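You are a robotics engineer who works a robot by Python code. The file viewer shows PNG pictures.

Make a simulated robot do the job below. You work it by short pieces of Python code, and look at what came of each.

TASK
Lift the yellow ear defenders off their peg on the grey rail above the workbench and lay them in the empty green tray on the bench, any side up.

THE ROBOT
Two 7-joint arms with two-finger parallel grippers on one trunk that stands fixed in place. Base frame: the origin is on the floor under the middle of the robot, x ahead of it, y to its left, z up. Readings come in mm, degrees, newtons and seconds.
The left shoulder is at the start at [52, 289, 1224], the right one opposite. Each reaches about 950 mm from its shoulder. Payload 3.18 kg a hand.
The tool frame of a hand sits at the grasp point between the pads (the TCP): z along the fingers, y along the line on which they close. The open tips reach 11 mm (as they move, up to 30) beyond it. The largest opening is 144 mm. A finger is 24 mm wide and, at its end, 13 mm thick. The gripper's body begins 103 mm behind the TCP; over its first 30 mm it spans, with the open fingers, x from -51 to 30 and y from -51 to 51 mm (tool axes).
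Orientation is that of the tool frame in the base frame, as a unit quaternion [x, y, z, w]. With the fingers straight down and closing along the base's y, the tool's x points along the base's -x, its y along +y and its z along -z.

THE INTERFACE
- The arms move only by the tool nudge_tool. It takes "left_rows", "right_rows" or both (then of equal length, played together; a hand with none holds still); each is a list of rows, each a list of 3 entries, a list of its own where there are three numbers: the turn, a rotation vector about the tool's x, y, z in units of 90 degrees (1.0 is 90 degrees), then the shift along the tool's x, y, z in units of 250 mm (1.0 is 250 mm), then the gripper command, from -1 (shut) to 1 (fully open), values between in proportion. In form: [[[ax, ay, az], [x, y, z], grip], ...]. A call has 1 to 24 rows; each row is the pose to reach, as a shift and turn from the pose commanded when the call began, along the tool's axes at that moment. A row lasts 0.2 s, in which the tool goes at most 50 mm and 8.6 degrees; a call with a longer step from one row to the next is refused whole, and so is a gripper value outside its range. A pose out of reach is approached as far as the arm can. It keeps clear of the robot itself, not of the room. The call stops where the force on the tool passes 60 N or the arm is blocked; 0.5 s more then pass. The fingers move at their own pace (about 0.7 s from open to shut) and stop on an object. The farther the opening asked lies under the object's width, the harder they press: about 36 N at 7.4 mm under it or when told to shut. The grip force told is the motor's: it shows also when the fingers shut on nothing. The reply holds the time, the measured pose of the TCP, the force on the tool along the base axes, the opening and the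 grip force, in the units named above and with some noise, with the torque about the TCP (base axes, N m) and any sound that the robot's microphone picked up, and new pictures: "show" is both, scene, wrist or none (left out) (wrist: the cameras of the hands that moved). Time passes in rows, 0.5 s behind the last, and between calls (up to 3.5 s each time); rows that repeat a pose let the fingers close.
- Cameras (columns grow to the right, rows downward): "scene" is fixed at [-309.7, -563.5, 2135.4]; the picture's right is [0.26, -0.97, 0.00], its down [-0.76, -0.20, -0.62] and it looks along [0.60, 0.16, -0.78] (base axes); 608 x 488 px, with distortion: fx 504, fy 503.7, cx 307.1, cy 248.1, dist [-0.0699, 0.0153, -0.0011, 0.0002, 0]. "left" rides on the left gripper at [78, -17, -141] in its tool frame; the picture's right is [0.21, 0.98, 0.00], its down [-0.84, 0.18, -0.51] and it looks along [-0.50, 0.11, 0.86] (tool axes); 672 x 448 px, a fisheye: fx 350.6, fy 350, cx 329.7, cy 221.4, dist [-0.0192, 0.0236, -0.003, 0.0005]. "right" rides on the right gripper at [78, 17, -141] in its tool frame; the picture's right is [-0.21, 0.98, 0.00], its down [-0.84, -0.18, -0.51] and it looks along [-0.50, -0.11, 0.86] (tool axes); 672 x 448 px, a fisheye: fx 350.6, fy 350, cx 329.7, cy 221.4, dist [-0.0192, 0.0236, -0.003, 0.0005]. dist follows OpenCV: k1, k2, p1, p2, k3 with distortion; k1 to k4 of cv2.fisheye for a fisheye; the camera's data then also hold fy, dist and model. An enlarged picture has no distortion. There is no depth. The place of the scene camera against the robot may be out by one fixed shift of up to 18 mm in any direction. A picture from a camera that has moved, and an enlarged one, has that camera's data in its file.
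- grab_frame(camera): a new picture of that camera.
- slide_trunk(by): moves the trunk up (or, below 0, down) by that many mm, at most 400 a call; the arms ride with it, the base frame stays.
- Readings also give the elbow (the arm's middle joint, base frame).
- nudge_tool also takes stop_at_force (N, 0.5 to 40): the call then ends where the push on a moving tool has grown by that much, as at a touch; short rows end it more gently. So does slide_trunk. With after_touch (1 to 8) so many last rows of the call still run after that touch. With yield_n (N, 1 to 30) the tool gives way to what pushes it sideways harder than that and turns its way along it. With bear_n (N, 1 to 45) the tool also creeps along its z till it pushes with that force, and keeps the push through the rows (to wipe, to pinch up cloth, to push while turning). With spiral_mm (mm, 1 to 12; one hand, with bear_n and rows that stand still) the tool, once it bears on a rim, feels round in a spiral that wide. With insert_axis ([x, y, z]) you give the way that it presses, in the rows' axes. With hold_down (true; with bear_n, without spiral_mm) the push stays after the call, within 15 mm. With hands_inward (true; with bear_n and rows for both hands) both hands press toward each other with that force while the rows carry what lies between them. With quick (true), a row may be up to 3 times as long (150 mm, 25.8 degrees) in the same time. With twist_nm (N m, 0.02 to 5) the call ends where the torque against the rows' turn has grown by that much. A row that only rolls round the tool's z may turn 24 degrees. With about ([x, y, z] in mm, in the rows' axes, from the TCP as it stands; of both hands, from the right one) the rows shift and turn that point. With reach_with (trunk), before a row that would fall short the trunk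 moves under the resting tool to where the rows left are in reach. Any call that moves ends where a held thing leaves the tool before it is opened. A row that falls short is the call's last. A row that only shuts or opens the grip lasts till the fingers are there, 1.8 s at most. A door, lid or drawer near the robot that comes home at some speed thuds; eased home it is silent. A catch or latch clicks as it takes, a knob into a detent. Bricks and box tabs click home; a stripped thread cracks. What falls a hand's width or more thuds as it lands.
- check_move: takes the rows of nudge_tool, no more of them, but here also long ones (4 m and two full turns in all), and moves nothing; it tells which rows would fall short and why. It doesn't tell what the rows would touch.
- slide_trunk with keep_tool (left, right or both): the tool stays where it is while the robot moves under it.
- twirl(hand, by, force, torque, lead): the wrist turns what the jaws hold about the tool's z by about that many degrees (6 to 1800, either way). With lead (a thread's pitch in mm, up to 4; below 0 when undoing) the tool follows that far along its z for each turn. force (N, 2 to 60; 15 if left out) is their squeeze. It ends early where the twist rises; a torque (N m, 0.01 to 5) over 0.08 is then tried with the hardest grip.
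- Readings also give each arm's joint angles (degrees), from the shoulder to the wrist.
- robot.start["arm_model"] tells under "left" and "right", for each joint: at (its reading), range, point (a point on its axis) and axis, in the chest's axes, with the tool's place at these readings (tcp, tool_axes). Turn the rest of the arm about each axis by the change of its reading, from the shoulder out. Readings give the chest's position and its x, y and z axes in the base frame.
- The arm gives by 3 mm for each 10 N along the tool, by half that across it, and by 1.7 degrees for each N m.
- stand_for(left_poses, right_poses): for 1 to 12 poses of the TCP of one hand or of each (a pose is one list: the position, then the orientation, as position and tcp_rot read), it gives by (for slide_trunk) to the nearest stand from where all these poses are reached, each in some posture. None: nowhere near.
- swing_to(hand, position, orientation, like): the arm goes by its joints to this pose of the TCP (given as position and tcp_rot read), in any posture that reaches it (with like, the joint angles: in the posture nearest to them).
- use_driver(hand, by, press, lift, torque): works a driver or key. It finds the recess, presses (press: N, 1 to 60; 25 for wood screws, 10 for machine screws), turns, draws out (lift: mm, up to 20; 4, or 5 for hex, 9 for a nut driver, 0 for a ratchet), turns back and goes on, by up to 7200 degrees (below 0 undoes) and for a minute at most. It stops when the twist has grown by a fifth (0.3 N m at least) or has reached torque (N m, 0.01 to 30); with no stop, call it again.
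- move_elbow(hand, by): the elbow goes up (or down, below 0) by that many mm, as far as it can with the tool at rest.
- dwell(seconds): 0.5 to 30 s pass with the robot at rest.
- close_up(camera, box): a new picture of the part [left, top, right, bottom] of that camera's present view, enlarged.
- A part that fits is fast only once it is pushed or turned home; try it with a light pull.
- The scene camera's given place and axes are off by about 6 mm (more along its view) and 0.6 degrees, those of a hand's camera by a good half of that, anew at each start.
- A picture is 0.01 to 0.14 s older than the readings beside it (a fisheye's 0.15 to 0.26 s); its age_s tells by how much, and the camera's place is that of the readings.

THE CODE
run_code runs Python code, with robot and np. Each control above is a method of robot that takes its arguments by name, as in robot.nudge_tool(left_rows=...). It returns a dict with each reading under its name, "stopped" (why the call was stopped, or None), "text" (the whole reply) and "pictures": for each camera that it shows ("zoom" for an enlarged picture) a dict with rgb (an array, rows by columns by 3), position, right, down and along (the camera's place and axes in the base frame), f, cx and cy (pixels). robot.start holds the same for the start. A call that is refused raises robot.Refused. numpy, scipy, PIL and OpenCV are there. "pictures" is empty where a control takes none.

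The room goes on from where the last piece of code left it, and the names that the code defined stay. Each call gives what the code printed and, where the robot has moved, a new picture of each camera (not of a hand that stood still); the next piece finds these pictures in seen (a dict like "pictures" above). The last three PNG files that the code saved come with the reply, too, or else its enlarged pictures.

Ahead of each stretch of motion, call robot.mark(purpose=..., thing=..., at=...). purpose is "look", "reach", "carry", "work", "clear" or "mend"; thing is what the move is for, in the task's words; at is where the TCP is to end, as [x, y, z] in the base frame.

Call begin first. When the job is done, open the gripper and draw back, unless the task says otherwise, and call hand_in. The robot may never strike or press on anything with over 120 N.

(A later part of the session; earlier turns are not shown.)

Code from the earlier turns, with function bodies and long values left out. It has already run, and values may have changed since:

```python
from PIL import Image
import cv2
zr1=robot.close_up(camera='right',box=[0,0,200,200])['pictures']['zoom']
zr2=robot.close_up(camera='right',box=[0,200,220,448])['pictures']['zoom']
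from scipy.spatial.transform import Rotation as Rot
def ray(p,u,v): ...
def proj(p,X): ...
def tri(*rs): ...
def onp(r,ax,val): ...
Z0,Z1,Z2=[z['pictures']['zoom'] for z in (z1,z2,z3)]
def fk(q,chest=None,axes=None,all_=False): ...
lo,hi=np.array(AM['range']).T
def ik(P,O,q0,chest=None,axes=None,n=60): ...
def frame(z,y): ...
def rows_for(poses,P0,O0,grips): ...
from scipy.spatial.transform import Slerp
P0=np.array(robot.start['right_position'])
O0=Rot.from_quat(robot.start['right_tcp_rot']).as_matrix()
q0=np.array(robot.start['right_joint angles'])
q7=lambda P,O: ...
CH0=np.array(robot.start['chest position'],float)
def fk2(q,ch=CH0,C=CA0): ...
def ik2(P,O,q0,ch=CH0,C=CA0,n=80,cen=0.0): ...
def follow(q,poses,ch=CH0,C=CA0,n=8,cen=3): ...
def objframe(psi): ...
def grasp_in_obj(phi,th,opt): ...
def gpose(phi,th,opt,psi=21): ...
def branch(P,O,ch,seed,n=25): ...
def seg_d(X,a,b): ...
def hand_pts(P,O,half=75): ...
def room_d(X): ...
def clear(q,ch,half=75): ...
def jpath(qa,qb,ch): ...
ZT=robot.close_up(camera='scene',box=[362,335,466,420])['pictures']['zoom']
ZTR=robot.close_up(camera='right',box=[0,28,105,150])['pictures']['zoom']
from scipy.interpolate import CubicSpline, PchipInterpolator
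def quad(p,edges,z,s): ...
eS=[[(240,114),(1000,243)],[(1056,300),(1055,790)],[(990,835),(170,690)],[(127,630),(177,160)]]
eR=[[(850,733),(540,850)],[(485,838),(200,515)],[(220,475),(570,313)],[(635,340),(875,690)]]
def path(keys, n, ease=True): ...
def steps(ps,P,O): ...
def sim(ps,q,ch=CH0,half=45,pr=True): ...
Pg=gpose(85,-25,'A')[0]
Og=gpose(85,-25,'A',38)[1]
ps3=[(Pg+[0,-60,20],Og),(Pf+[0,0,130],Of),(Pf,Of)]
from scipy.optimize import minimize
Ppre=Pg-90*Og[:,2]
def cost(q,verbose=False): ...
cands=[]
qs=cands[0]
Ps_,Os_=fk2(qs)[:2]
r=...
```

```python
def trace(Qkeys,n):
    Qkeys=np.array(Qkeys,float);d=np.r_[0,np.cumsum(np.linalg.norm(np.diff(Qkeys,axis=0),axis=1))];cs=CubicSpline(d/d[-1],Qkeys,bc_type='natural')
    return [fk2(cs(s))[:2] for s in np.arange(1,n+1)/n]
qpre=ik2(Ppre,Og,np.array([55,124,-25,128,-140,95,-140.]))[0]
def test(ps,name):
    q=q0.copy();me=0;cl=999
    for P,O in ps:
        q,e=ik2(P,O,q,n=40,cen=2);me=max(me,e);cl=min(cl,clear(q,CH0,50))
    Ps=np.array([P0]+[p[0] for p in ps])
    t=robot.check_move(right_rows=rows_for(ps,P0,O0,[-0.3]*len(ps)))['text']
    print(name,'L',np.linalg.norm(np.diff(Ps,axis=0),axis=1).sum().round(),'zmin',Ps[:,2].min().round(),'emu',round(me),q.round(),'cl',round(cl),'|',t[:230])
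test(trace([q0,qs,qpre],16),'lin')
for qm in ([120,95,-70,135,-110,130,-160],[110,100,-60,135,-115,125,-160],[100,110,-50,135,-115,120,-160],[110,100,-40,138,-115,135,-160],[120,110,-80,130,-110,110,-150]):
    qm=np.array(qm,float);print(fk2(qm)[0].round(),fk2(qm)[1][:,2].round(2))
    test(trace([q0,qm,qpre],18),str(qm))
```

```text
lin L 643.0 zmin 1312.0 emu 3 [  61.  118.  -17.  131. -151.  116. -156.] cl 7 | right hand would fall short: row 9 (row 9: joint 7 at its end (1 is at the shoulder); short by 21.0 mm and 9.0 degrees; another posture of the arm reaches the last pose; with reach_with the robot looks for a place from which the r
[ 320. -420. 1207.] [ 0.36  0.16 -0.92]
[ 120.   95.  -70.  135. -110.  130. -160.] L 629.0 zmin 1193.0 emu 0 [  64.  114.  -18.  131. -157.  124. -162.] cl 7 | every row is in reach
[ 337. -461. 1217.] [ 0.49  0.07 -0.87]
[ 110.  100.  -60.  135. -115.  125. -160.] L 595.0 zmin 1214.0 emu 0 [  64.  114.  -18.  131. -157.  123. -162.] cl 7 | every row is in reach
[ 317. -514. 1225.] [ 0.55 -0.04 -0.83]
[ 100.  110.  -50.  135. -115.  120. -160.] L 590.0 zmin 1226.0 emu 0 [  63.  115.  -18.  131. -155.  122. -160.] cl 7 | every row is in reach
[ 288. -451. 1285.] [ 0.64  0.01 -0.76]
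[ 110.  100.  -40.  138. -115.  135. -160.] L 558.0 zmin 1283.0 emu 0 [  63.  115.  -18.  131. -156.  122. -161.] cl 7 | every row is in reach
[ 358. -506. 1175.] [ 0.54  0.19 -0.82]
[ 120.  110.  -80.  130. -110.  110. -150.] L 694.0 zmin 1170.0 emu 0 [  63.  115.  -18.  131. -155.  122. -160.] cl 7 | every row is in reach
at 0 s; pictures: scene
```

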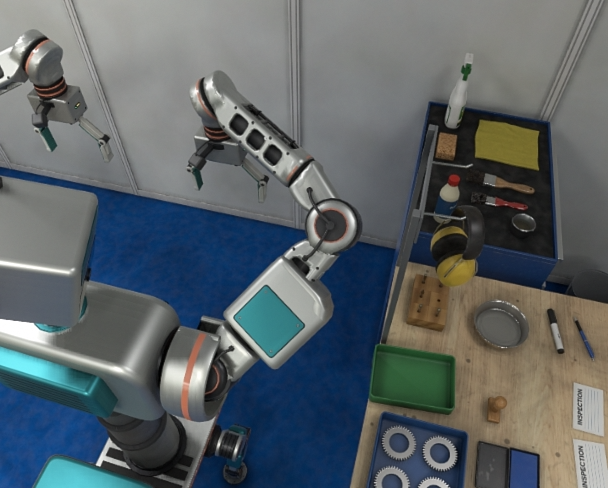

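```python
Om=fk2(np.array([110,100,-45,138,-115,130,-160.]))[1]
Plook=np.array([280,-640,1355.]);Olook=Slerp([0,1],Rot.from_matrix([Om,Og]))(0.9).as_matrix()
ps=path([(P0,O0),(np.array([285,-455,1265.]),Om),(Plook,Olook)],17)
print(steps(ps,P0,O0));q=sim(ps,q0)
ps2=path([(Plook,Olook),(Pg-55*Og[:,2],Og),(Pg,Og)],4);q=sim(ps2,q)
print(follow(q,ps3))
print(robot.check_move(right_rows=rows_for(ps+ps2+ps3,P0,O0,[-0.35]*24))['text'])
```

```text
(np.float64(45.2), np.float64(7.8))
0 [ 436. -196. 1310.] [ 134.   35.  -92.   96. -104.  137. -166.] elb [ 283. -473. 1438.] e 0 cl 87
1 [ 425. -212. 1305.] [ 134.   40.  -91.  101. -104.  136. -162.] elb [ 271. -496. 1430.] e 0 cl 77
2 [ 406. -240. 1296.] [ 134.   47.  -88.  109. -105.  134. -156.] elb [ 249. -532. 1411.] e 0 cl 75
3 [ 381. -276. 1286.] [ 135.   57.  -85.  119. -105.  131. -151.] elb [ 213. -575. 1383.] e 0 cl 93
4 [ 357. -312. 1276.] [ 136.   67.  -82.  127. -106.  130. -149.] elb [ 169. -611. 1348.] e 0 cl 122
5 [ 335. -348. 1269.] [ 138.   77.  -80.  133. -107.  130. -150.] elb [ 123. -636. 1309.] e 0 cl 153
6 [ 315. -384. 1264.] [ 141.   87.  -78.  137. -110.  133. -153.] elb [  81. -650. 1268.] e 0 cl 146
7 [ 299. -418. 1262.] [ 142.   94.  -75.  139. -115.  137. -159.] elb [  48. -653. 1231.] e 0 cl 138
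8 [ 286. -451. 1264.] [ 140.  100.  -70.  140. -121.  142. -166.] elb [  22. -652. 1205.] e 0 cl 118
9 [ 278. -483. 1271.] [ 126.  105.  -54.  140. -123.  140. -169.] elb [ -13. -647. 1200.] e 0 cl 104
10 [ 273. -514. 1282.] [ 109.  110.  -40.  139. -122.  133. -169.] elb [ -56. -637. 1213.] e 0 cl 99
11 [ 272. -544. 1296.] [  97.  115.  -32.  139. -123.  127. -167.] elb [ -89. -625. 1233.] e 0 cl 90
12 [ 273. -574. 1312.] [  89.  119.  -27.  138. -127.  122. -165.] elb [-110. -614. 1257.] e 0 cl 64
13 [ 275. -602. 1330.] [  82.  122.  -25.  138. -131.  118. -163.] elb [-121. -605. 1280.] e 0 cl 48
14 [ 278. -623. 1344.] [  77.  124.  -23.  137. -135.  115. -161.] elb [-127. -598. 1298.] e 0 cl 44
15 [ 279. -636. 1352.] [  74.  125.  -23.  136. -137.  113. -159.] elb [-130. -593. 1309.] e 0 cl 42
16 [ 280. -640. 1355.] [  73.  126.  -23.  136. -137.  112. -158.] elb [-133. -590. 1314.] e 0 cl 42
0 [ 304. -654. 1358.] [  67.  124.  -22.  134. -141.  110. -155.] elb [-116. -596. 1327.] e 0 cl 30
1 [ 340. -678. 1357.] [  60.  121.  -22.  130. -147.  107. -151.] elb [ -88. -605. 1340.] e 0 cl 14
2 [ 366. -708. 1344.] [  58.  119.  -26.  126. -149.  101. -148.] elb [ -72. -612. 1338.] e 0 cl 4
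3 [ 379. -728. 1331.] [  57.  119.  -30.  124. -150.   97. -146.] elb [ -68. -615. 1335.] e 0 cl 5
([array([  53.58151701,  122.01211567,  -30.65683804,  113.37431953,
       -141.51418791,   83.79458227, -147.90214187]), array([  38.46334695,  116.02192378,  -54.92915868,   78.65533201,
        -89.97898951,  121.00059138, -172.        ]), array([  49.29990579,  108.49439303,  -75.12641675,   79.51537549,
        -85.6209909 ,  103.05334118, -166.39277475])], np.float64(6.379202982136078), np.float64(0.0))
right hand would fall short: row 23 (row 23: joint 7 at its end (1 is at the shoulder); short by 4.0 mm and 1.0 degrees; another posture of the arm reaches the last pose; with reach_with the robot looks for a place from which the rows are in reach)
at 0 s; pictures: scene
```

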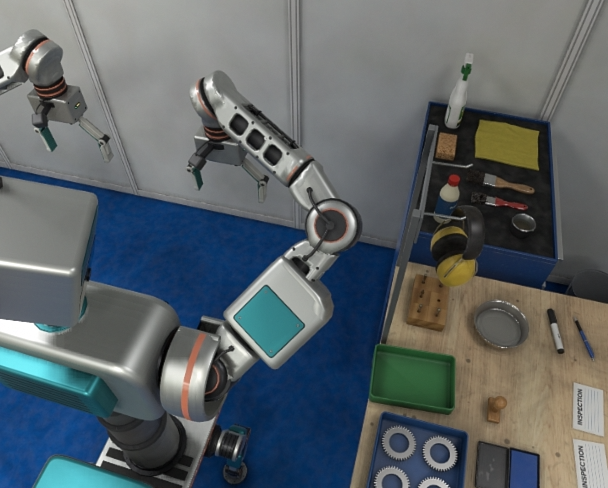

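```python
Plook=np.array([275,-640,1352.])
ps=path([(P0,O0),(np.array([285,-455,1262.]),Om),(Plook,Olook)],18)
gr=np.r_[np.linspace(0.85,-0.38,8),[-0.38]*10]
rows=rows_for(ps,P0,O0,gr)
c=robot.check_move(right_rows=rows)['text'];print(c,steps(ps,P0,O0))
if c.startswith('every'):
    robot.mark(purpose='reach',thing='yellow ear defenders',at=Plook.tolist())
    r=robot.nudge_tool(right_rows=rows,show='both');print(r['text']);Pc,Oc=ps[-1]
```

```text
every row is in reach (np.float64(42.7), np.float64(7.5))
t: 4.2
left_position: [437.3, 190.8, 1347.0]
left_tcp_rot: [-0.001, 1.0, -0.001, 0.0]
left_contact_force: [0.2, 0.5, 0.3]
left_ft_torque: [-0.01, -0.02, -0.03]
left_opening: 144.0
left_grasp_force: 0.0
left_joint angles: [142.4, 31.0, -101.2, 88.1, -97.6, 137.0, -172.1]
left_elbow: [256.3, 451.6, 1476.9]
right_position: [275.4, -639.3, 1351.4]
right_tcp_rot: [0.337, 0.788, -0.236, 0.457]
right_contact_force: [0.2, 0.4, 0.4]
right_ft_torque: [0.0, -0.02, 0.01]
right_opening: 44.3
right_grasp_force: 0.1
right_joint angles: [75.5, 124.6, -23.7, 137.0, -139.3, 115.2, -159.7]
right_elbow: [-128.4, -596.0, 1301.0]
right joints allow a turn about the tool's z of: [350.0, -30.0]
trunk travel left (down, up): [-303.0, 66.0]
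chest position: [32.4, 0.5, 1223.8]
chest axes: [[0.9999, 0.0, -0.0102], [0.0, 1.0, -0.0001], [0.0102, 0.0001, 0.9999]]
at 4 s; pictures: scene, right
```

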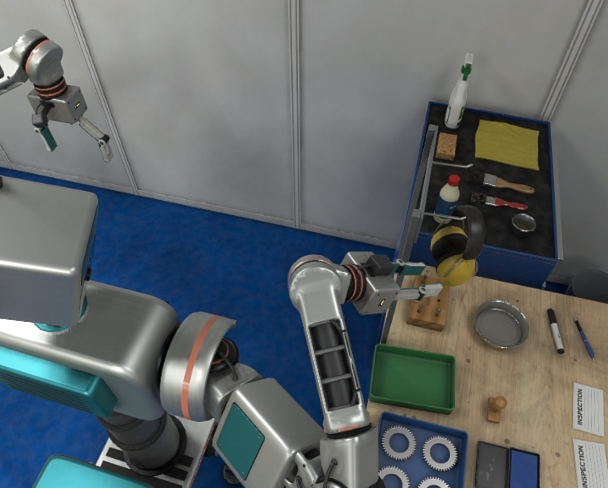

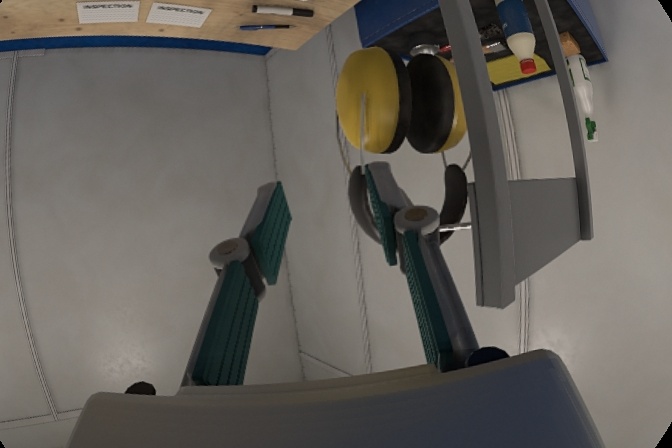

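```python
R1=seen['right'];print({k:v for k,v in R1.items() if k!='rgb'})
def zoom(cam,box,name,s=1.5,g=0.7):
    p=robot.close_up(camera=cam,box=box)['pictures']['zoom']
    im=(255*(p['rgb']/255.)**g).astype(np.uint8);h,w=im.shape[:2]
    im=Image.fromarray(im).resize((int(w*s),int(h*s)),Image.LANCZOS);im.save(name)
    q=dict(p);q['f']=p['f']*s;q['cx']=(p['cx']+.5)*s-.5;q['cy']=(p['cy']+.5)*s-.5;q['rgb']=np.array(im);return q
H1=zoom('right',[310,35,530,275],'a.png')
H2=zoom('right',[335,140,495,280],'b.png')
S1=zoom('scene',[330,190,500,326],'c.png',2)
```

```text
{'position': array([ 181.9, -507.5, 1348.5]), 'right': array([0.8048, 0.5807, 0.1227]), 'down': array([-0.1222, -0.0402,  0.9917]), 'along': array([ 0.5808, -0.8131,  0.0387]), 'f': 350.6, 'cx': 329.7, 'cy': 221.4, 'fy': 350.0, 'dist': array([-0.0192,  0.0236, -0.003 ,  0.0005]), 'model': 'fisheye', 'age_s': 0.195}
at 4 s; pictures: a.png, b.png, c.png
```

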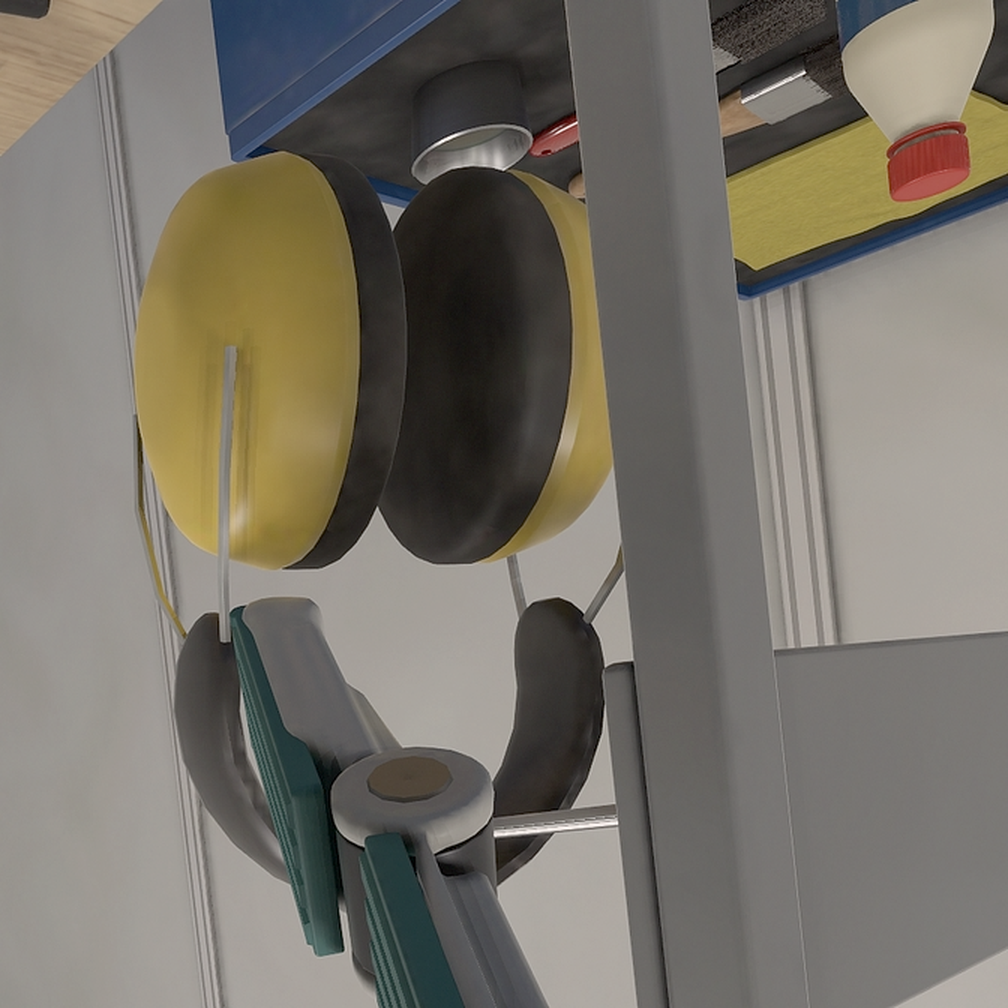

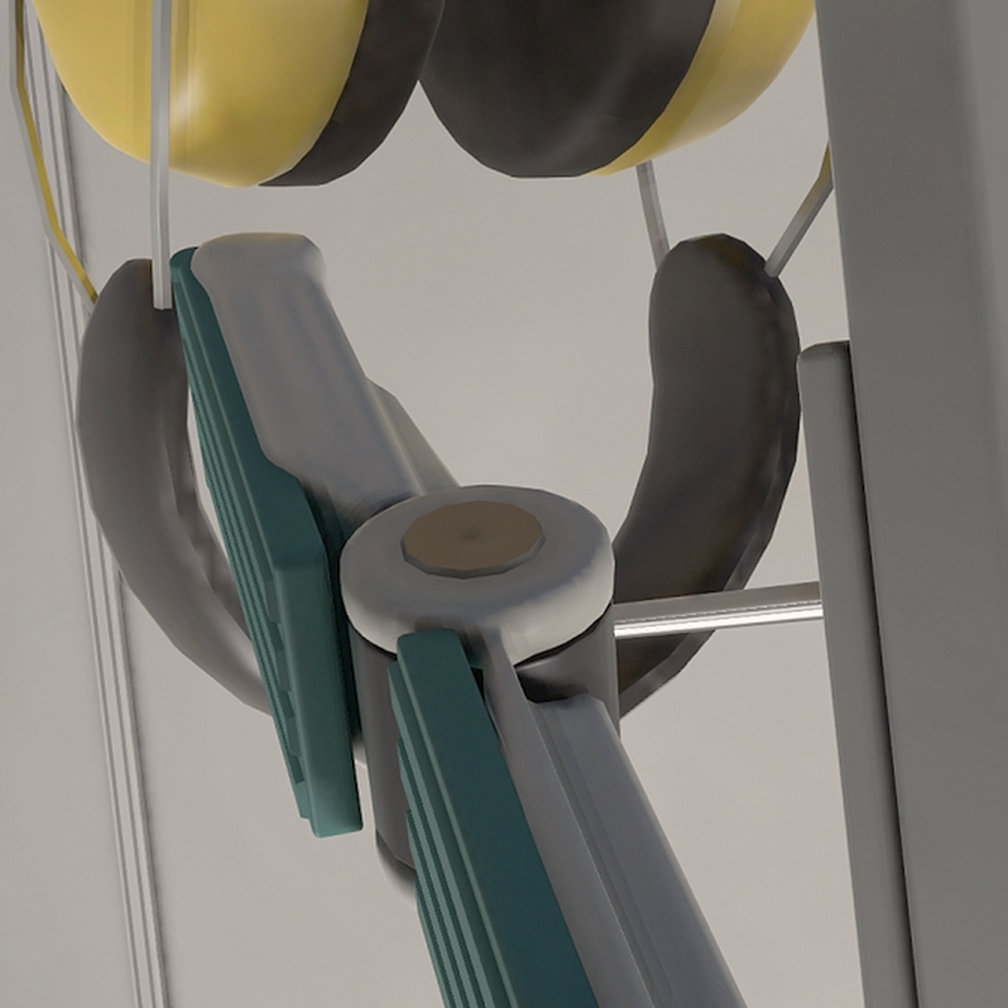

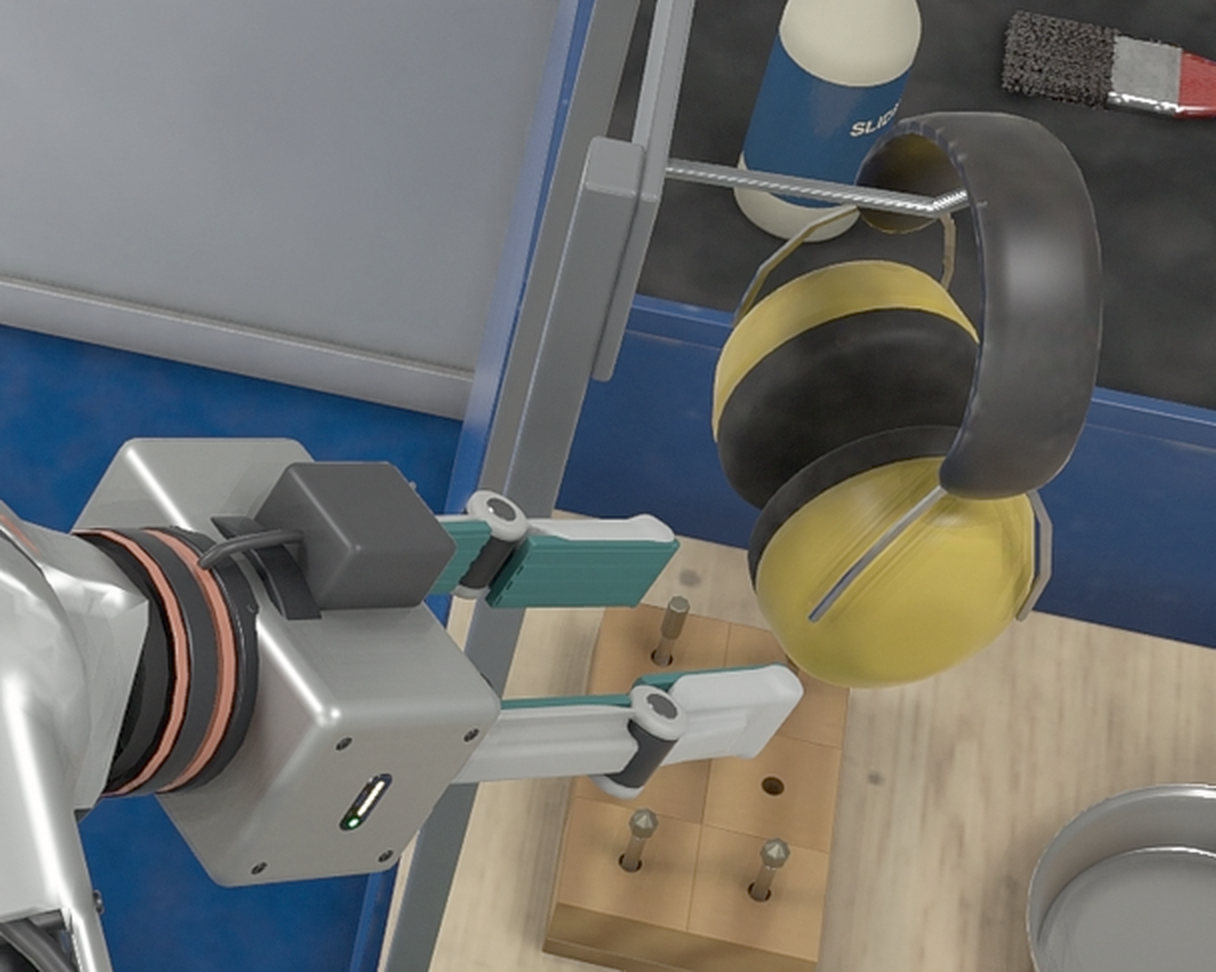

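```python
pts={'piv':((231,347),(815,619)),'nearR':((225,640),(941,490)),'nearF':((185,637),(1035,492)),'farR':((588,622),(860,208)),'farF':((523,612),(945,215)),'railcorner':((608,665),(608,378)),'cap':((928,186),None)}
for k,(a,b) in pts.items():
    if b:print(k,tri(ray(H1,*a),ray(S1,*b)))
print('cap',tri(ray(H1,928,186),ray(Z0,282,66)),tri(ray(H1,928,186),ray(zr2,414,195)))
Pm=np.array(r['right_position']);Om_=Rot.from_quat(r['right_tcp_rot']).as_matrix()
im=S1['rgb'].copy()
def T(x,y,z):return Pm+Om_@np.array([x,y,z])
for y in (-22,22):
    for x in (-12,12):
        for z in (0,25):cv2.circle(im,tuple(proj(S1,T(x,y,z)).round().astype(int).tolist()),3,(255,0,0),-1)
for x in (-30,30):
    for y in (-51,51):
        for z in (-103,-160):cv2.circle(im,tuple(proj(S1,T(x,y,z)).round().astype(int).tolist()),3,(0,255,0),-1)
cv2.circle(im,tuple(proj(S1,T(-78,17,-141)).round().astype(int).tolist()),5,(255,255,0),-1)
cv2.circle(im,tuple(proj(S1,T(-78,-17,-141)).round().astype(int).tolist()),5,(0,255,255),-1)
Image.fromarray(im).save('c.png')
H3=zoom('right',[190,130,470,330],'a.png',2)
H4=zoom('right',[220,0,380,70],'b.png',2)
im=H3['rgb'].copy()
for y in (-22,22):
    for x in (-12,12):
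        for z in (0,25):cv2.circle(im,tuple(proj(H3,T(x,y,z)).round().astype(int).tolist()),3,(255,0,0),-1)
Image.fromarray(im).save('a.png')
```

```text
piv (array([ 354.4, -684.6, 1269.7]), [1.9, 1.9])
nearR (array([ 364.8, -707.5, 1326.8]), [2.6, 2.6])
nearF (array([ 375.1, -734.1, 1322.4]), [2.2, 2.2])
farR (array([ 462.9, -676.7, 1331.2]), [4.2, 4.2])
farF (array([ 473.2, -702.5, 1324.5]), [4.0, 4.0])
railcorner (array([ 363.7, -611.7, 1345.7]), [5.0, 5.0])
cap (array([ 793.5, -699.5, 1151. ]), [6.4, 6.4]) (array([ 815.8, -711.1, 1135.3]), [5.7, 5.7])
at 4 s; pictures: c.png, b.png, a.png
```

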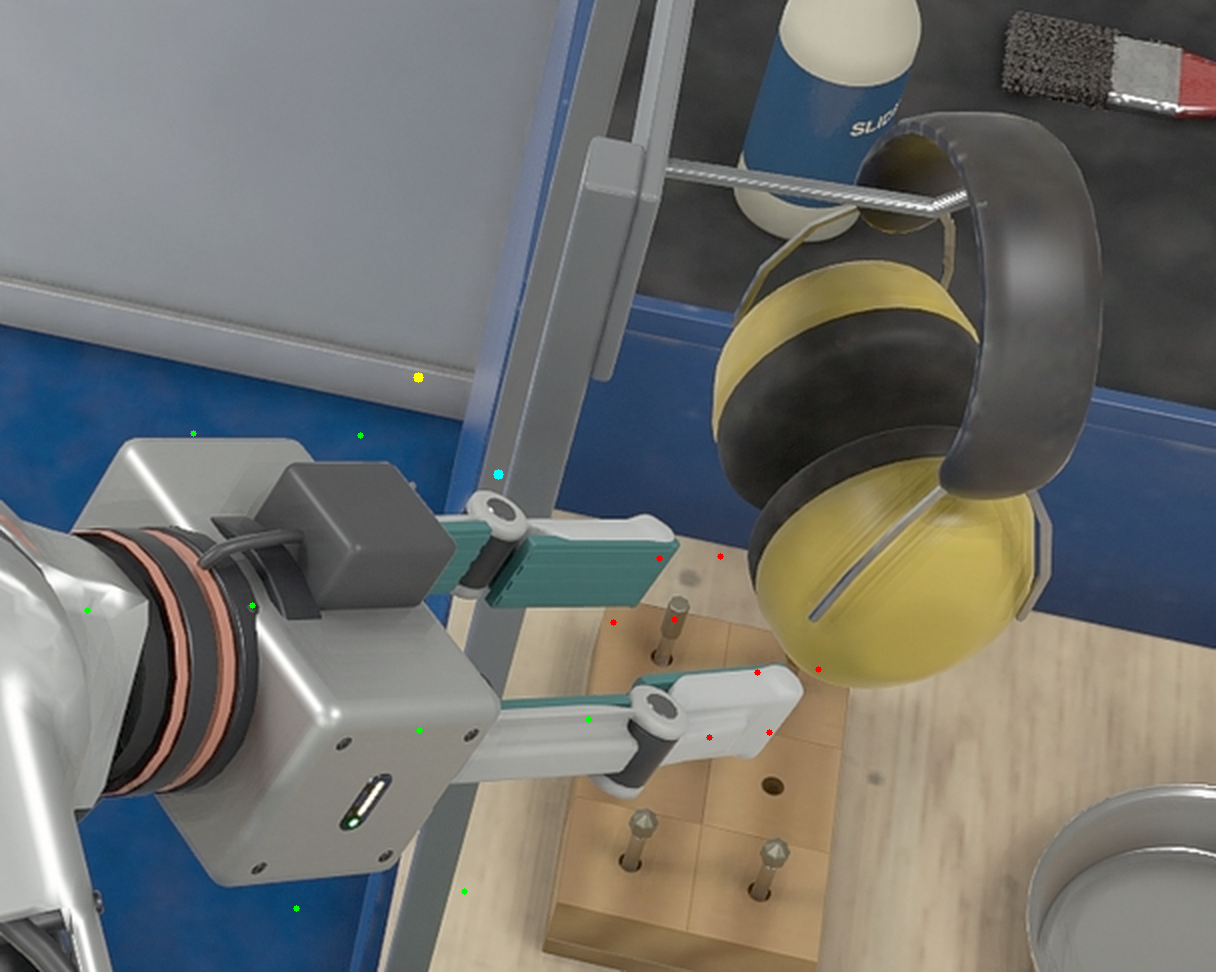

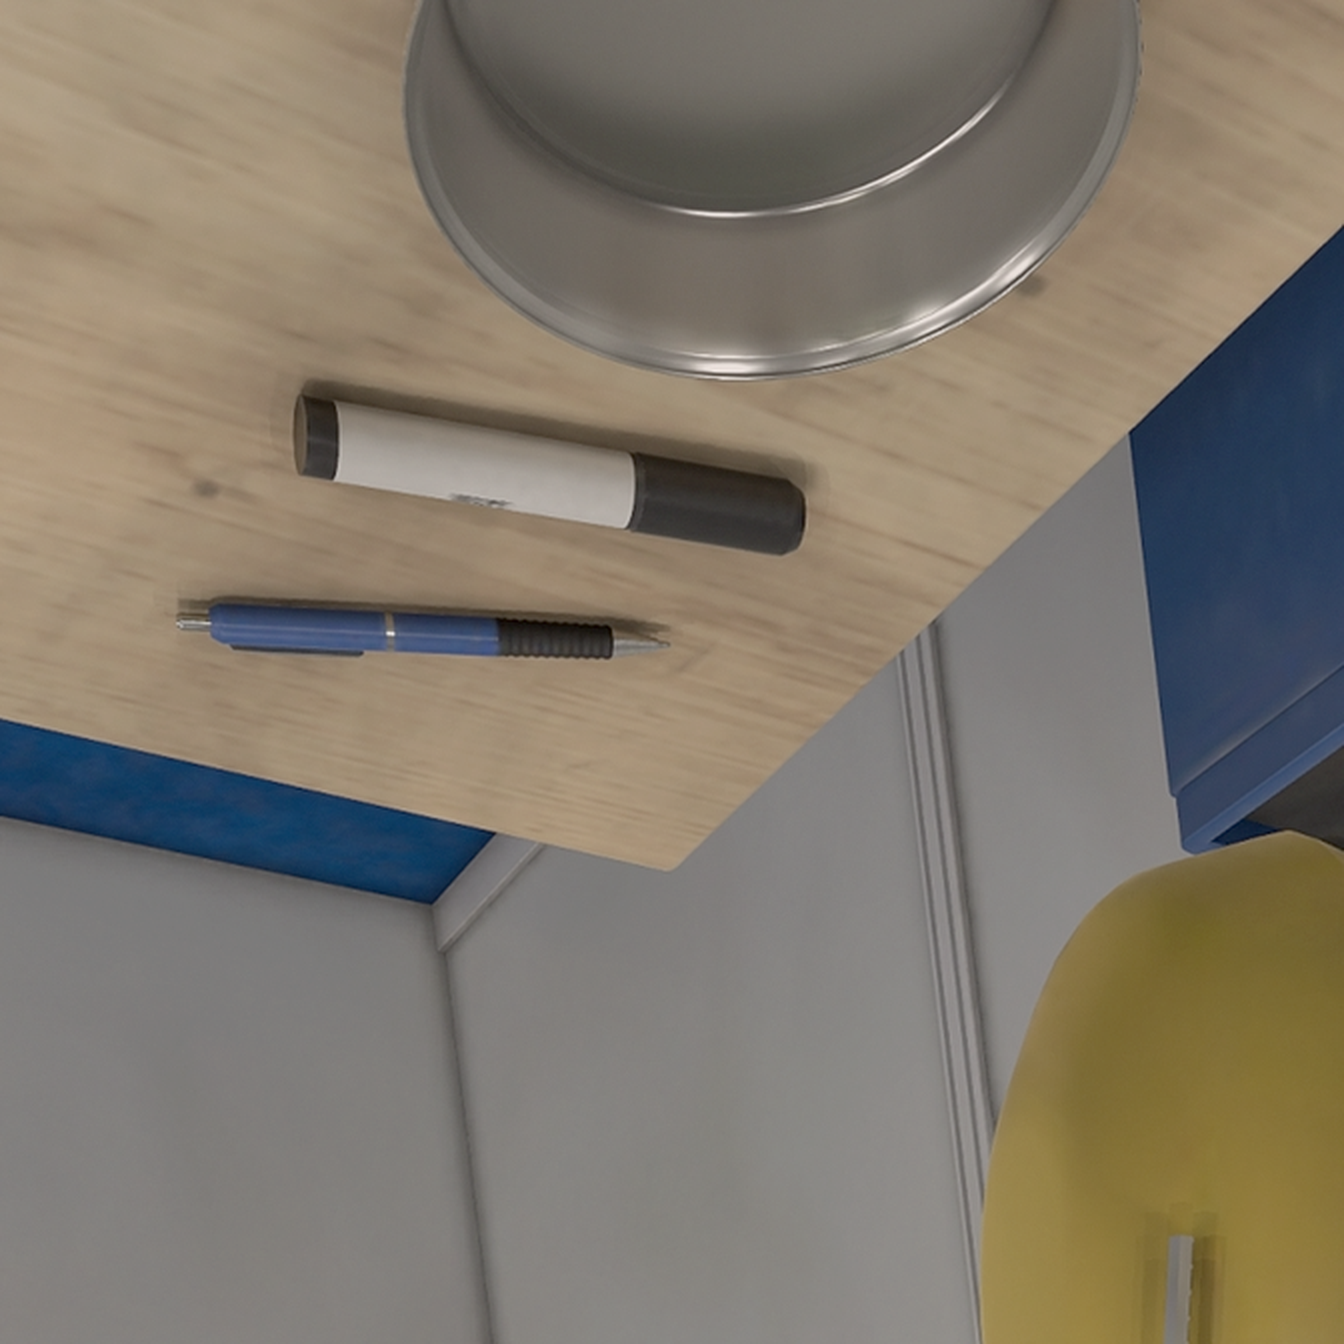

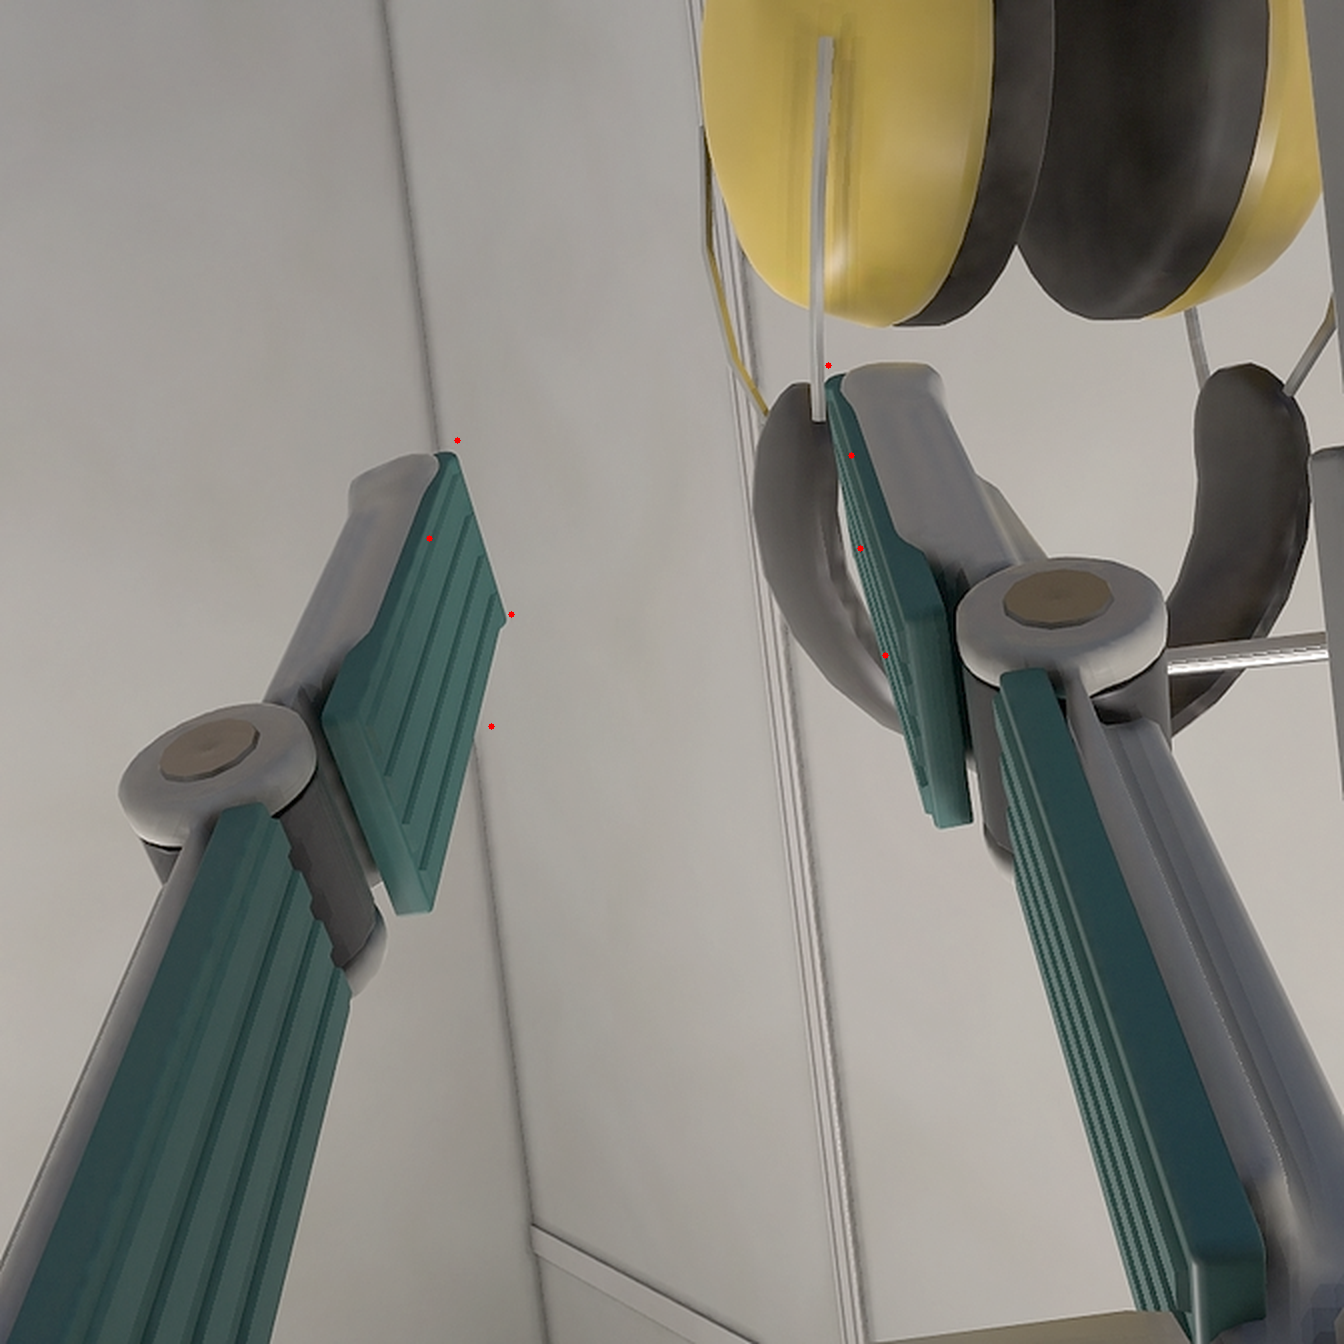

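```python
B0=b if isinstance(b,dict) else None
S2=zoom('scene',[520,275,608,365],'a.png',2,1)
S3=zoom('scene',[385,250,460,310],'b.png',2,0.8)
H5=zoom('right',[440,150,620,330],'c.png',1.5,0.8)
```

```text
at 4 s; pictures: a.png, b.png, c.png
```

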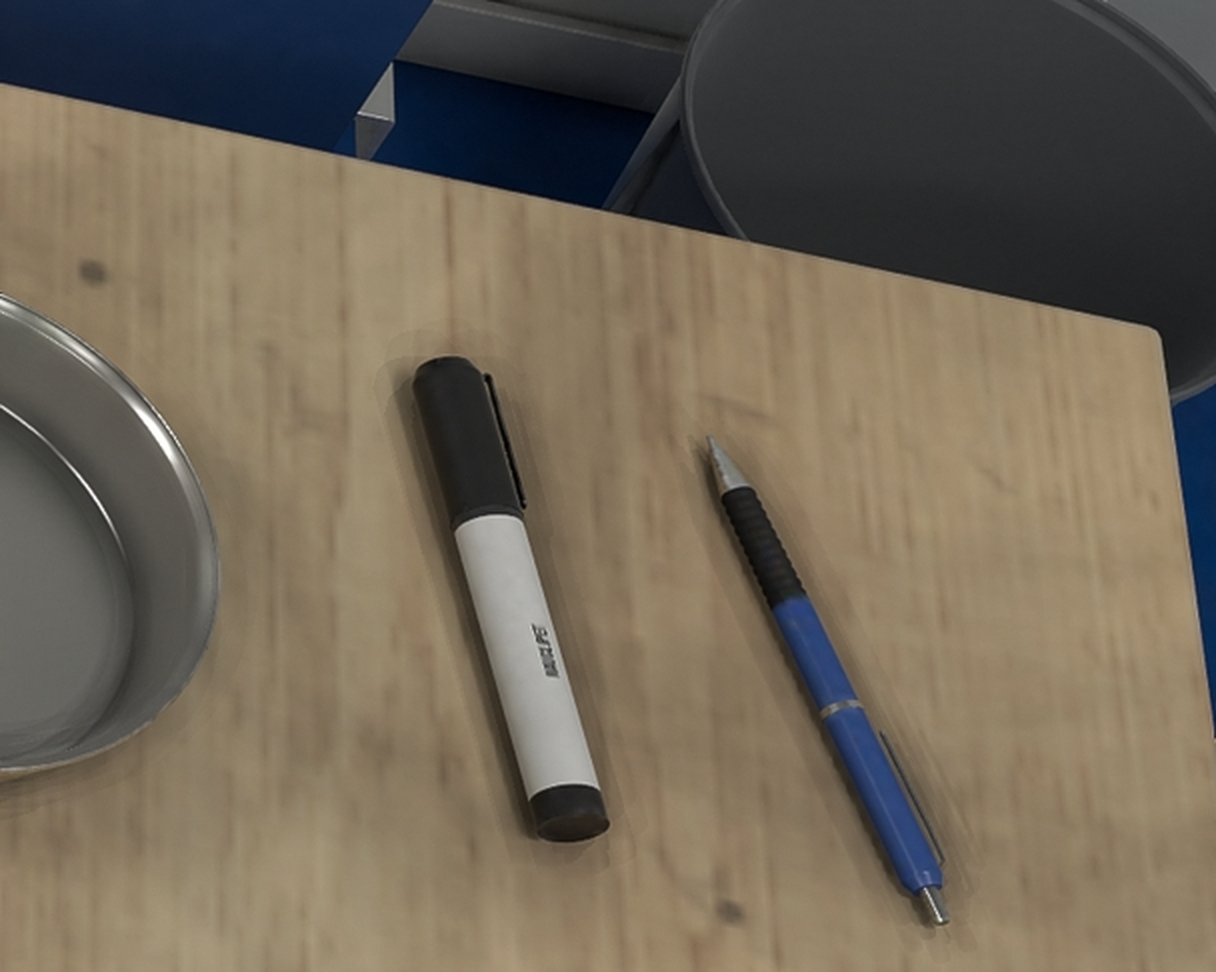

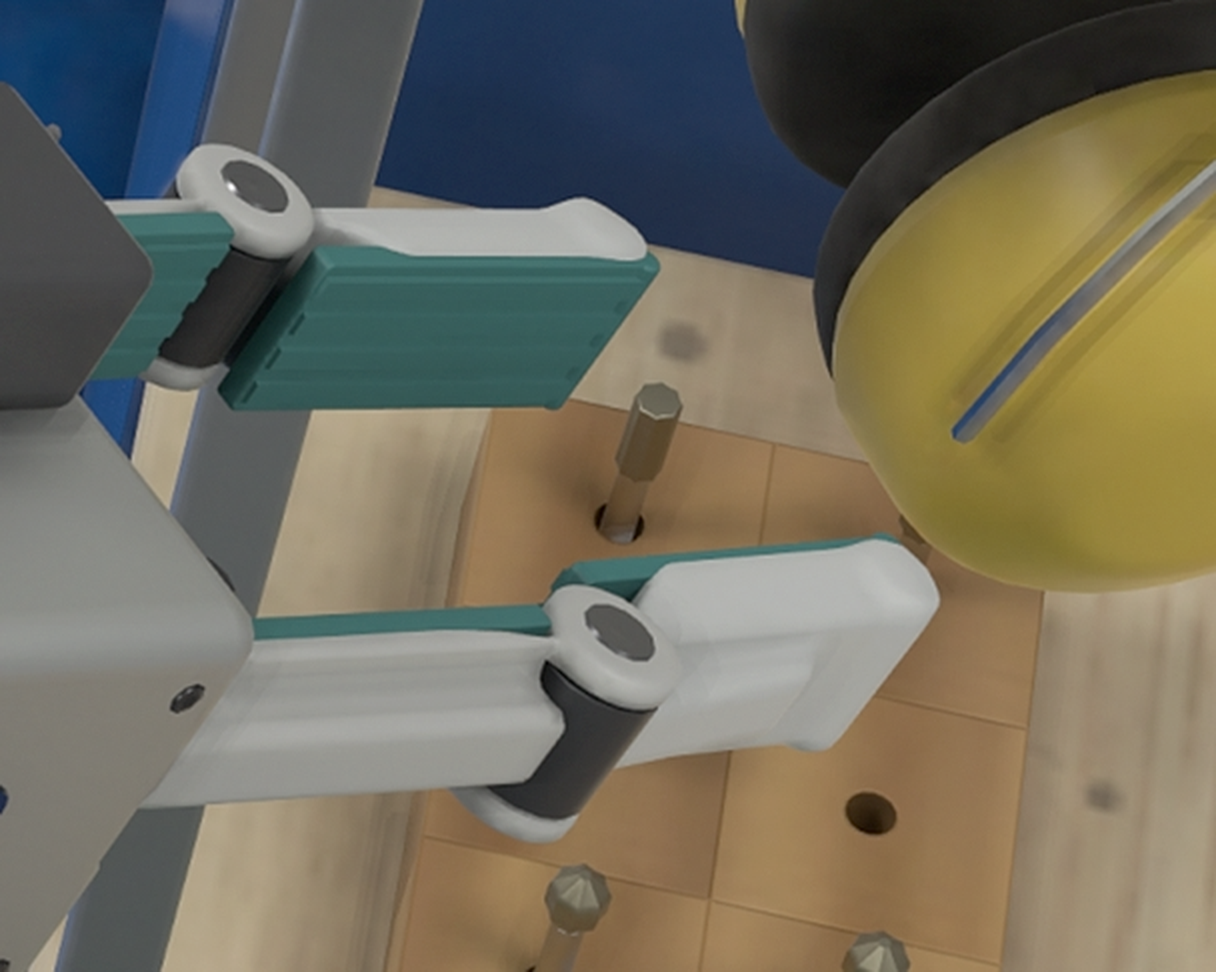

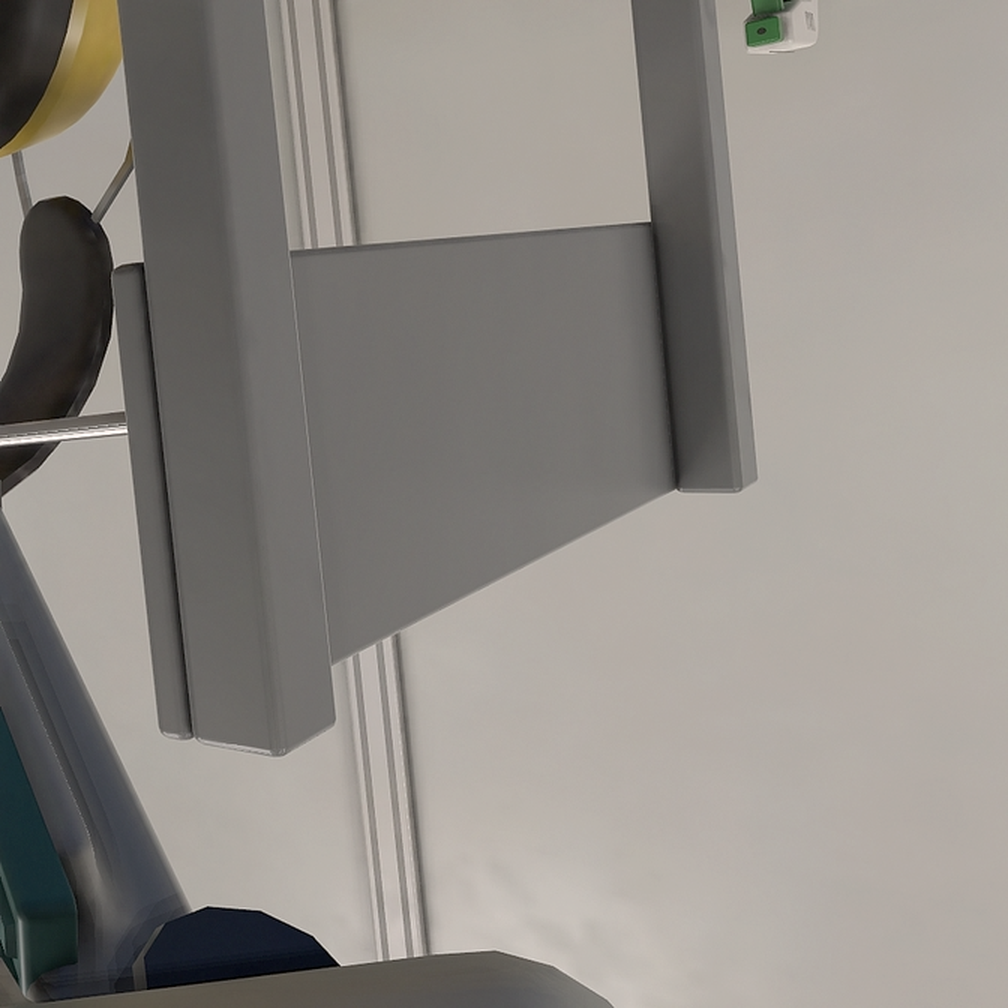

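```python
from scipy.optimize import least_squares
B0=dict(zr1);B0.update(f=1106.0,cx=1774.5,cy=145.1)
def corr(p,x):
    kind='s' if abs(p['position'][2]-2135.4)<1 else 'h'
    d=x[:6] if kind=='s' else x[6:12]
    M=np.array([p['right'],p['down'],p['along']]).T;M2=M@Rot.from_rotvec(np.radians(d[3:])).as_matrix()
    q=dict(p);q['position']=p['position']+M@d[:3];q['right'],q['down'],q['along']=M2.T;return q
obs={'piv':[(H1,231,347),(S1,815,619)],'nearR':[(H1,225,640),(S1,941,490)],'nearF':[(H1,185,637),(S1,1035,492)],
'farR':[(H1,588,622),(S1,860,208)],'farF':[(H1,523,612),(S1,945,215)],
'railc':[(H5,113,268),(S1,611,379)],'posttop':[(H5,282,754),(S1,586,188)],'posttop2':[(H5,336,724),(S1,594,138)],'railtop':[(H5,160,737),(S1,657,199)],
'tip':[(H4,670,645),(S2,709,436),(B0,357,292)],'btn':[(H4,178,622),(S2,941,922),(B0,85,125)],'knot':[(H4,206,488),(S2,730,911),(B0,158,92)],
'knot2':[(H4,1030,286),(S2,92,271),(B0,599,263)],'corner':[(H4,672,872),(S2,1160,328),(B0,303,402)],
'cap':[(H1,928,186),(Z0,282,66),(zr2,414,195)],'knob':[(Z1,512,339),(zr1,151,541)],
'k3':[(ZT,502/2,905/2),(ZTR,468/1.5,338/1.5)],'k4':[(ZT,607/2,935/2),(ZTR,418/1.5,350/1.5)]}
names=list(obs);X0=np.array([tri(*[ray(*o) for o in obs[k]])[0] for k in names])
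def fing(x):
    zt,zr_,hw,hw2=x[12:16];y=22.15
    return [(S3,657,265,T(-hw,y,zt)),(S3,560,407,T(hw,y,zt)),(S3,236,408,T(hw2,y,zr_)),(S3,330,266,T(-hw2,y,zr_)),(S3,893,537,T(-hw,-y,zt)),
            (H3,826,380,T(hw,y,zt)),(H3,455,455,T(hw,-y,zt)),(H3,507,622,T(-hw,-y,zt)),(H3,908,615,T(hw2,y,zr_)),(H3,925,812,T(-hw2,y,zr_)),(H3,432,908,T(-hw2,-y,zr_))]
def resid(x):
    R_=[x[:3]/12,x[3:6]/0.5,x[6:9]/2.5,x[9:12]/0.3,[(x[12]-24)/4,(x[13]+22)/8,(x[14]-11.5)/1,(x[15]-11.5)/1]]
    X=x[16:].reshape(-1,3)
    for k,P in zip(names,X):
        for p,u,v in obs[k]:
            c=corr(p,x);o,d=ray(c,u,v);R_.append(np.cross(P-o,d)/(0.8+np.linalg.norm(P-o)*0.0007))
    for p,u,v,P in fing(x):
        o,d=ray(corr(p,x),u,v);R_.append(np.cross(P-o,d)/1.2)
    return np.concatenate(R_)
sol=least_squares(resid,np.r_[np.zeros(12),24,-22,11.5,11.5,X0.ravel()],loss='soft_l1');XC=sol.x
print(XC[:16].round(2),np.abs(sol.fun).max(),np.sqrt((sol.fun**2).mean()))
LM=dict(zip(names,XC[16:].reshape(-1,3)))
for k in names:print(k,LM[k].round(1))
C=lambda p:corr(p,XC)
for z in (930,936,942,948):print(z,quad(C(ZT),eS,z,2)[1:],quad(C(ZTR),eR,z,1.5)[1:])
```

```text
[  4.36   3.58   6.84  -0.06   0.39  -0.4   -0.08   0.18  -4.67   0.11
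   0.    -0.04  23.96 -32.23  11.63  11.1 ] 2.1180150968554834 0.4454943241891398
piv [ 362.9 -695.1 1262. ]
nearR [ 370.1 -716.4 1323.7]
nearF [ 380.5 -743.3 1319.2]
farR [ 469.  -683.3 1328. ]
farF [ 479.7 -709.8 1321. ]
railc [ 368.4 -618.8 1343.2]
posttop [ 366.1 -598.4 1420.5]
posttop2 [ 384.4 -598.3 1420.9]
railtop [ 366.1 -617.8 1421.4]
tip [  594.6 -1121.6   912.8]
btn [  461.9 -1168.9   913.5]
knot [  454.3 -1120.6   907.1]
knot2 [ 607.5 -963.   908.8]
corner [  667.6 -1245.9   907. ]
cap [ 811.8 -707.9 1137.3]
knob [ 250.6 -906.1  972.3]
k3 [ 188.4 -695.4  905.8]
k4 [ 187.6 -718.3  905.1]
930 (array([204.6, 143.4, 204. , 144.3]), array([ 286.3, -699.4])) (array([209.3, 147.2, 207.5, 147.3]), array([ 278.5, -712.1]))
936 (array([203.4, 142.6, 203. , 143.7]), array([ 283.3, -698.7])) (array([206.9, 145.5, 205.1, 145.7]), array([ 279.4, -706. ]))
942 (array([202.4, 142. , 202. , 142.8]), array([ 280.4, -698.1])) (array([204.5, 143.8, 202.7, 143.9]), array([ 280.4, -699.8]))
948 (array([201.3, 141.2, 200.9, 142.1]), array([ 277.4, -697.4])) (array([202.2, 142.2, 200.4, 142.2]), array([ 281.3, -693.7]))
at 4 s; pictures: none, as the robot has not moved
```

```python
Oo=(LM['nearR']+LM['nearF']+LM['farR']+LM['farF'])/4
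w=(LM['farR']+LM['farF']-LM['nearR']-LM['nearF']);w/=np.linalg.norm(w)
n=(LM['nearF']+LM['farF']-LM['nearR']-LM['farR']);n-=w*(n@w);n/=np.linalg.norm(n);W=np.array([w,np.cross(n,w),n]).T
print(Oo,W,W.T@(LM['piv']-Oo))
def band_pts(p,W=W,Oo=Oo):
    a,b_,cu,hw,ht=p[:5];L=[]
    for f in np.radians(np.linspace(-108,108,73)):
        c=np.array([a*np.sin(f),cu+b_*np.cos(f),0]);rr=np.array([np.sin(f)/a,np.cos(f)/b_,0]);rr/=np.linalg.norm(rr)
        for t in np.linspace(0,2*np.pi,16,endpoint=False):
            L.append(c+rr*ht*np.sign(np.sin(t))*abs(np.sin(t))**0.6+np.array([0,0,hw*np.sign(np.cos(t))*abs(np.cos(t))**0.6]))
    return Oo+np.array(L)@W.T
def cup_pts(p,W=W,Oo=Oo):
    cu,a,b_,wi,wo=p;L=[]
    for s in (-1,1):
        for ww,k in ((wi,0.9),(wi+6,1),(wi+20,1),(wo-12,0.88),(wo,0.5)):
            for t in np.linspace(0,2*np.pi,40,endpoint=False):L.append([s*ww,cu+k*a*np.cos(t),k*b_*np.sin(t)])
    return Oo+np.array(L)@W.T
def projN(p,X):
    c=(X-p['position'])@np.array([p['right'],p['down'],p['along']]).T;return np.c_[p['cx']+p['f']*c[:,0]/c[:,2],p['cy']+p['f']*c[:,1]/c[:,2]]
# support-line fit: (camera, pixel on silhouette, outward normal)
sup=[(H2,(77,410),(-1,0)),(H2,(125,570),(-0.85,0.53)),(H2,(200,665),(-0.67,0.74)),(H2,(800,385),(1,0)),(H2,(765,550),(0.9,0.43)),(H2,(680,672),(0.7,0.71)),
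     (S1,(980,113),(0,-1)),(S1,(1101,300),(1,0)),(S1,(1065,148),(0.72,-0.7)),(S1,(858,178),(-1,0)),(S1,(885,135),(-0.7,-0.7)),(S1,(1085,440),(0.93,0.36))]
def unpack(p):return W@Rot.from_rotvec(np.radians(p[5:8])).as_matrix(),Oo+W@np.array([p[8],0,p[9]])
def rb(p):
    W2,O2=unpack(p);X=band_pts(p,W2,O2);o=[]
    for cam,uv,nn in sup:
        c=C(cam);nn=np.array(nn)/np.linalg.norm(nn);U=projN(c,X);o.append(((U@nn).max()-np.array(uv)@nn)*np.linalg.norm(Oo-c['position'])/c['f'])
    return np.r_[o,(p[3]-16)/2,(p[4]-3.5)/1,p[5:8]/2.5,p[8:10]/1.5,(p[2]-8)/6]
fb=least_squares(rb,[54,52,8,16,3.5,0,0,0,0,0]);print(fb.x.round(1),fb.fun.round(1));PB=fb.x;W2,O2=unpack(PB);print(W2.round(3),O2.round(1))
PC=[-55,42,34,10,55]
def overlay(cam,Xs,name,cc=True):
    im=cam['rgb'].copy()
    for X,col in Xs:
        for u in projN(C(cam) if cc else cam,X):
            if np.abs(u).max()<5000:cv2.circle(im,(int(u[0]),int(u[1])),1,col,-1)
    Image.fromarray(im).save(name)
Xs=[(band_pts(PB,W2,O2),(255,0,0)),(cup_pts(PC,W2,O2),(0,255,255))]
overlay(H1,Xs,'a.png');overlay(S1,Xs,'b.png')
```

```text
[ 424.84548881 -713.19888052 1322.96477961] [[ 0.94749972  0.03523518  0.31780933]
 [ 0.31838945 -0.19577353 -0.92752406]
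 [ 0.02953718  0.98001592 -0.19671387]] [-54.76289219 -65.4327337  -24.46106531]
[53.8 49.2 19.8 15.8  3.3 -5.5  1.   1.1  0.7 -0.1] [-0.1  1.  -0.1  0.2 -0.2 -1.3  0.3  1.   0.1  0.7  0.1 -1.4 -0.1 -0.2
 -2.2  0.4  0.5  0.5 -0.   2. ]
[[ 0.942 -0.015  0.336]
 [ 0.332 -0.113 -0.937]
 [ 0.052  0.994 -0.101]] [ 425.5 -712.9 1323. ]
at 4 s; pictures: a.png, b.png
```

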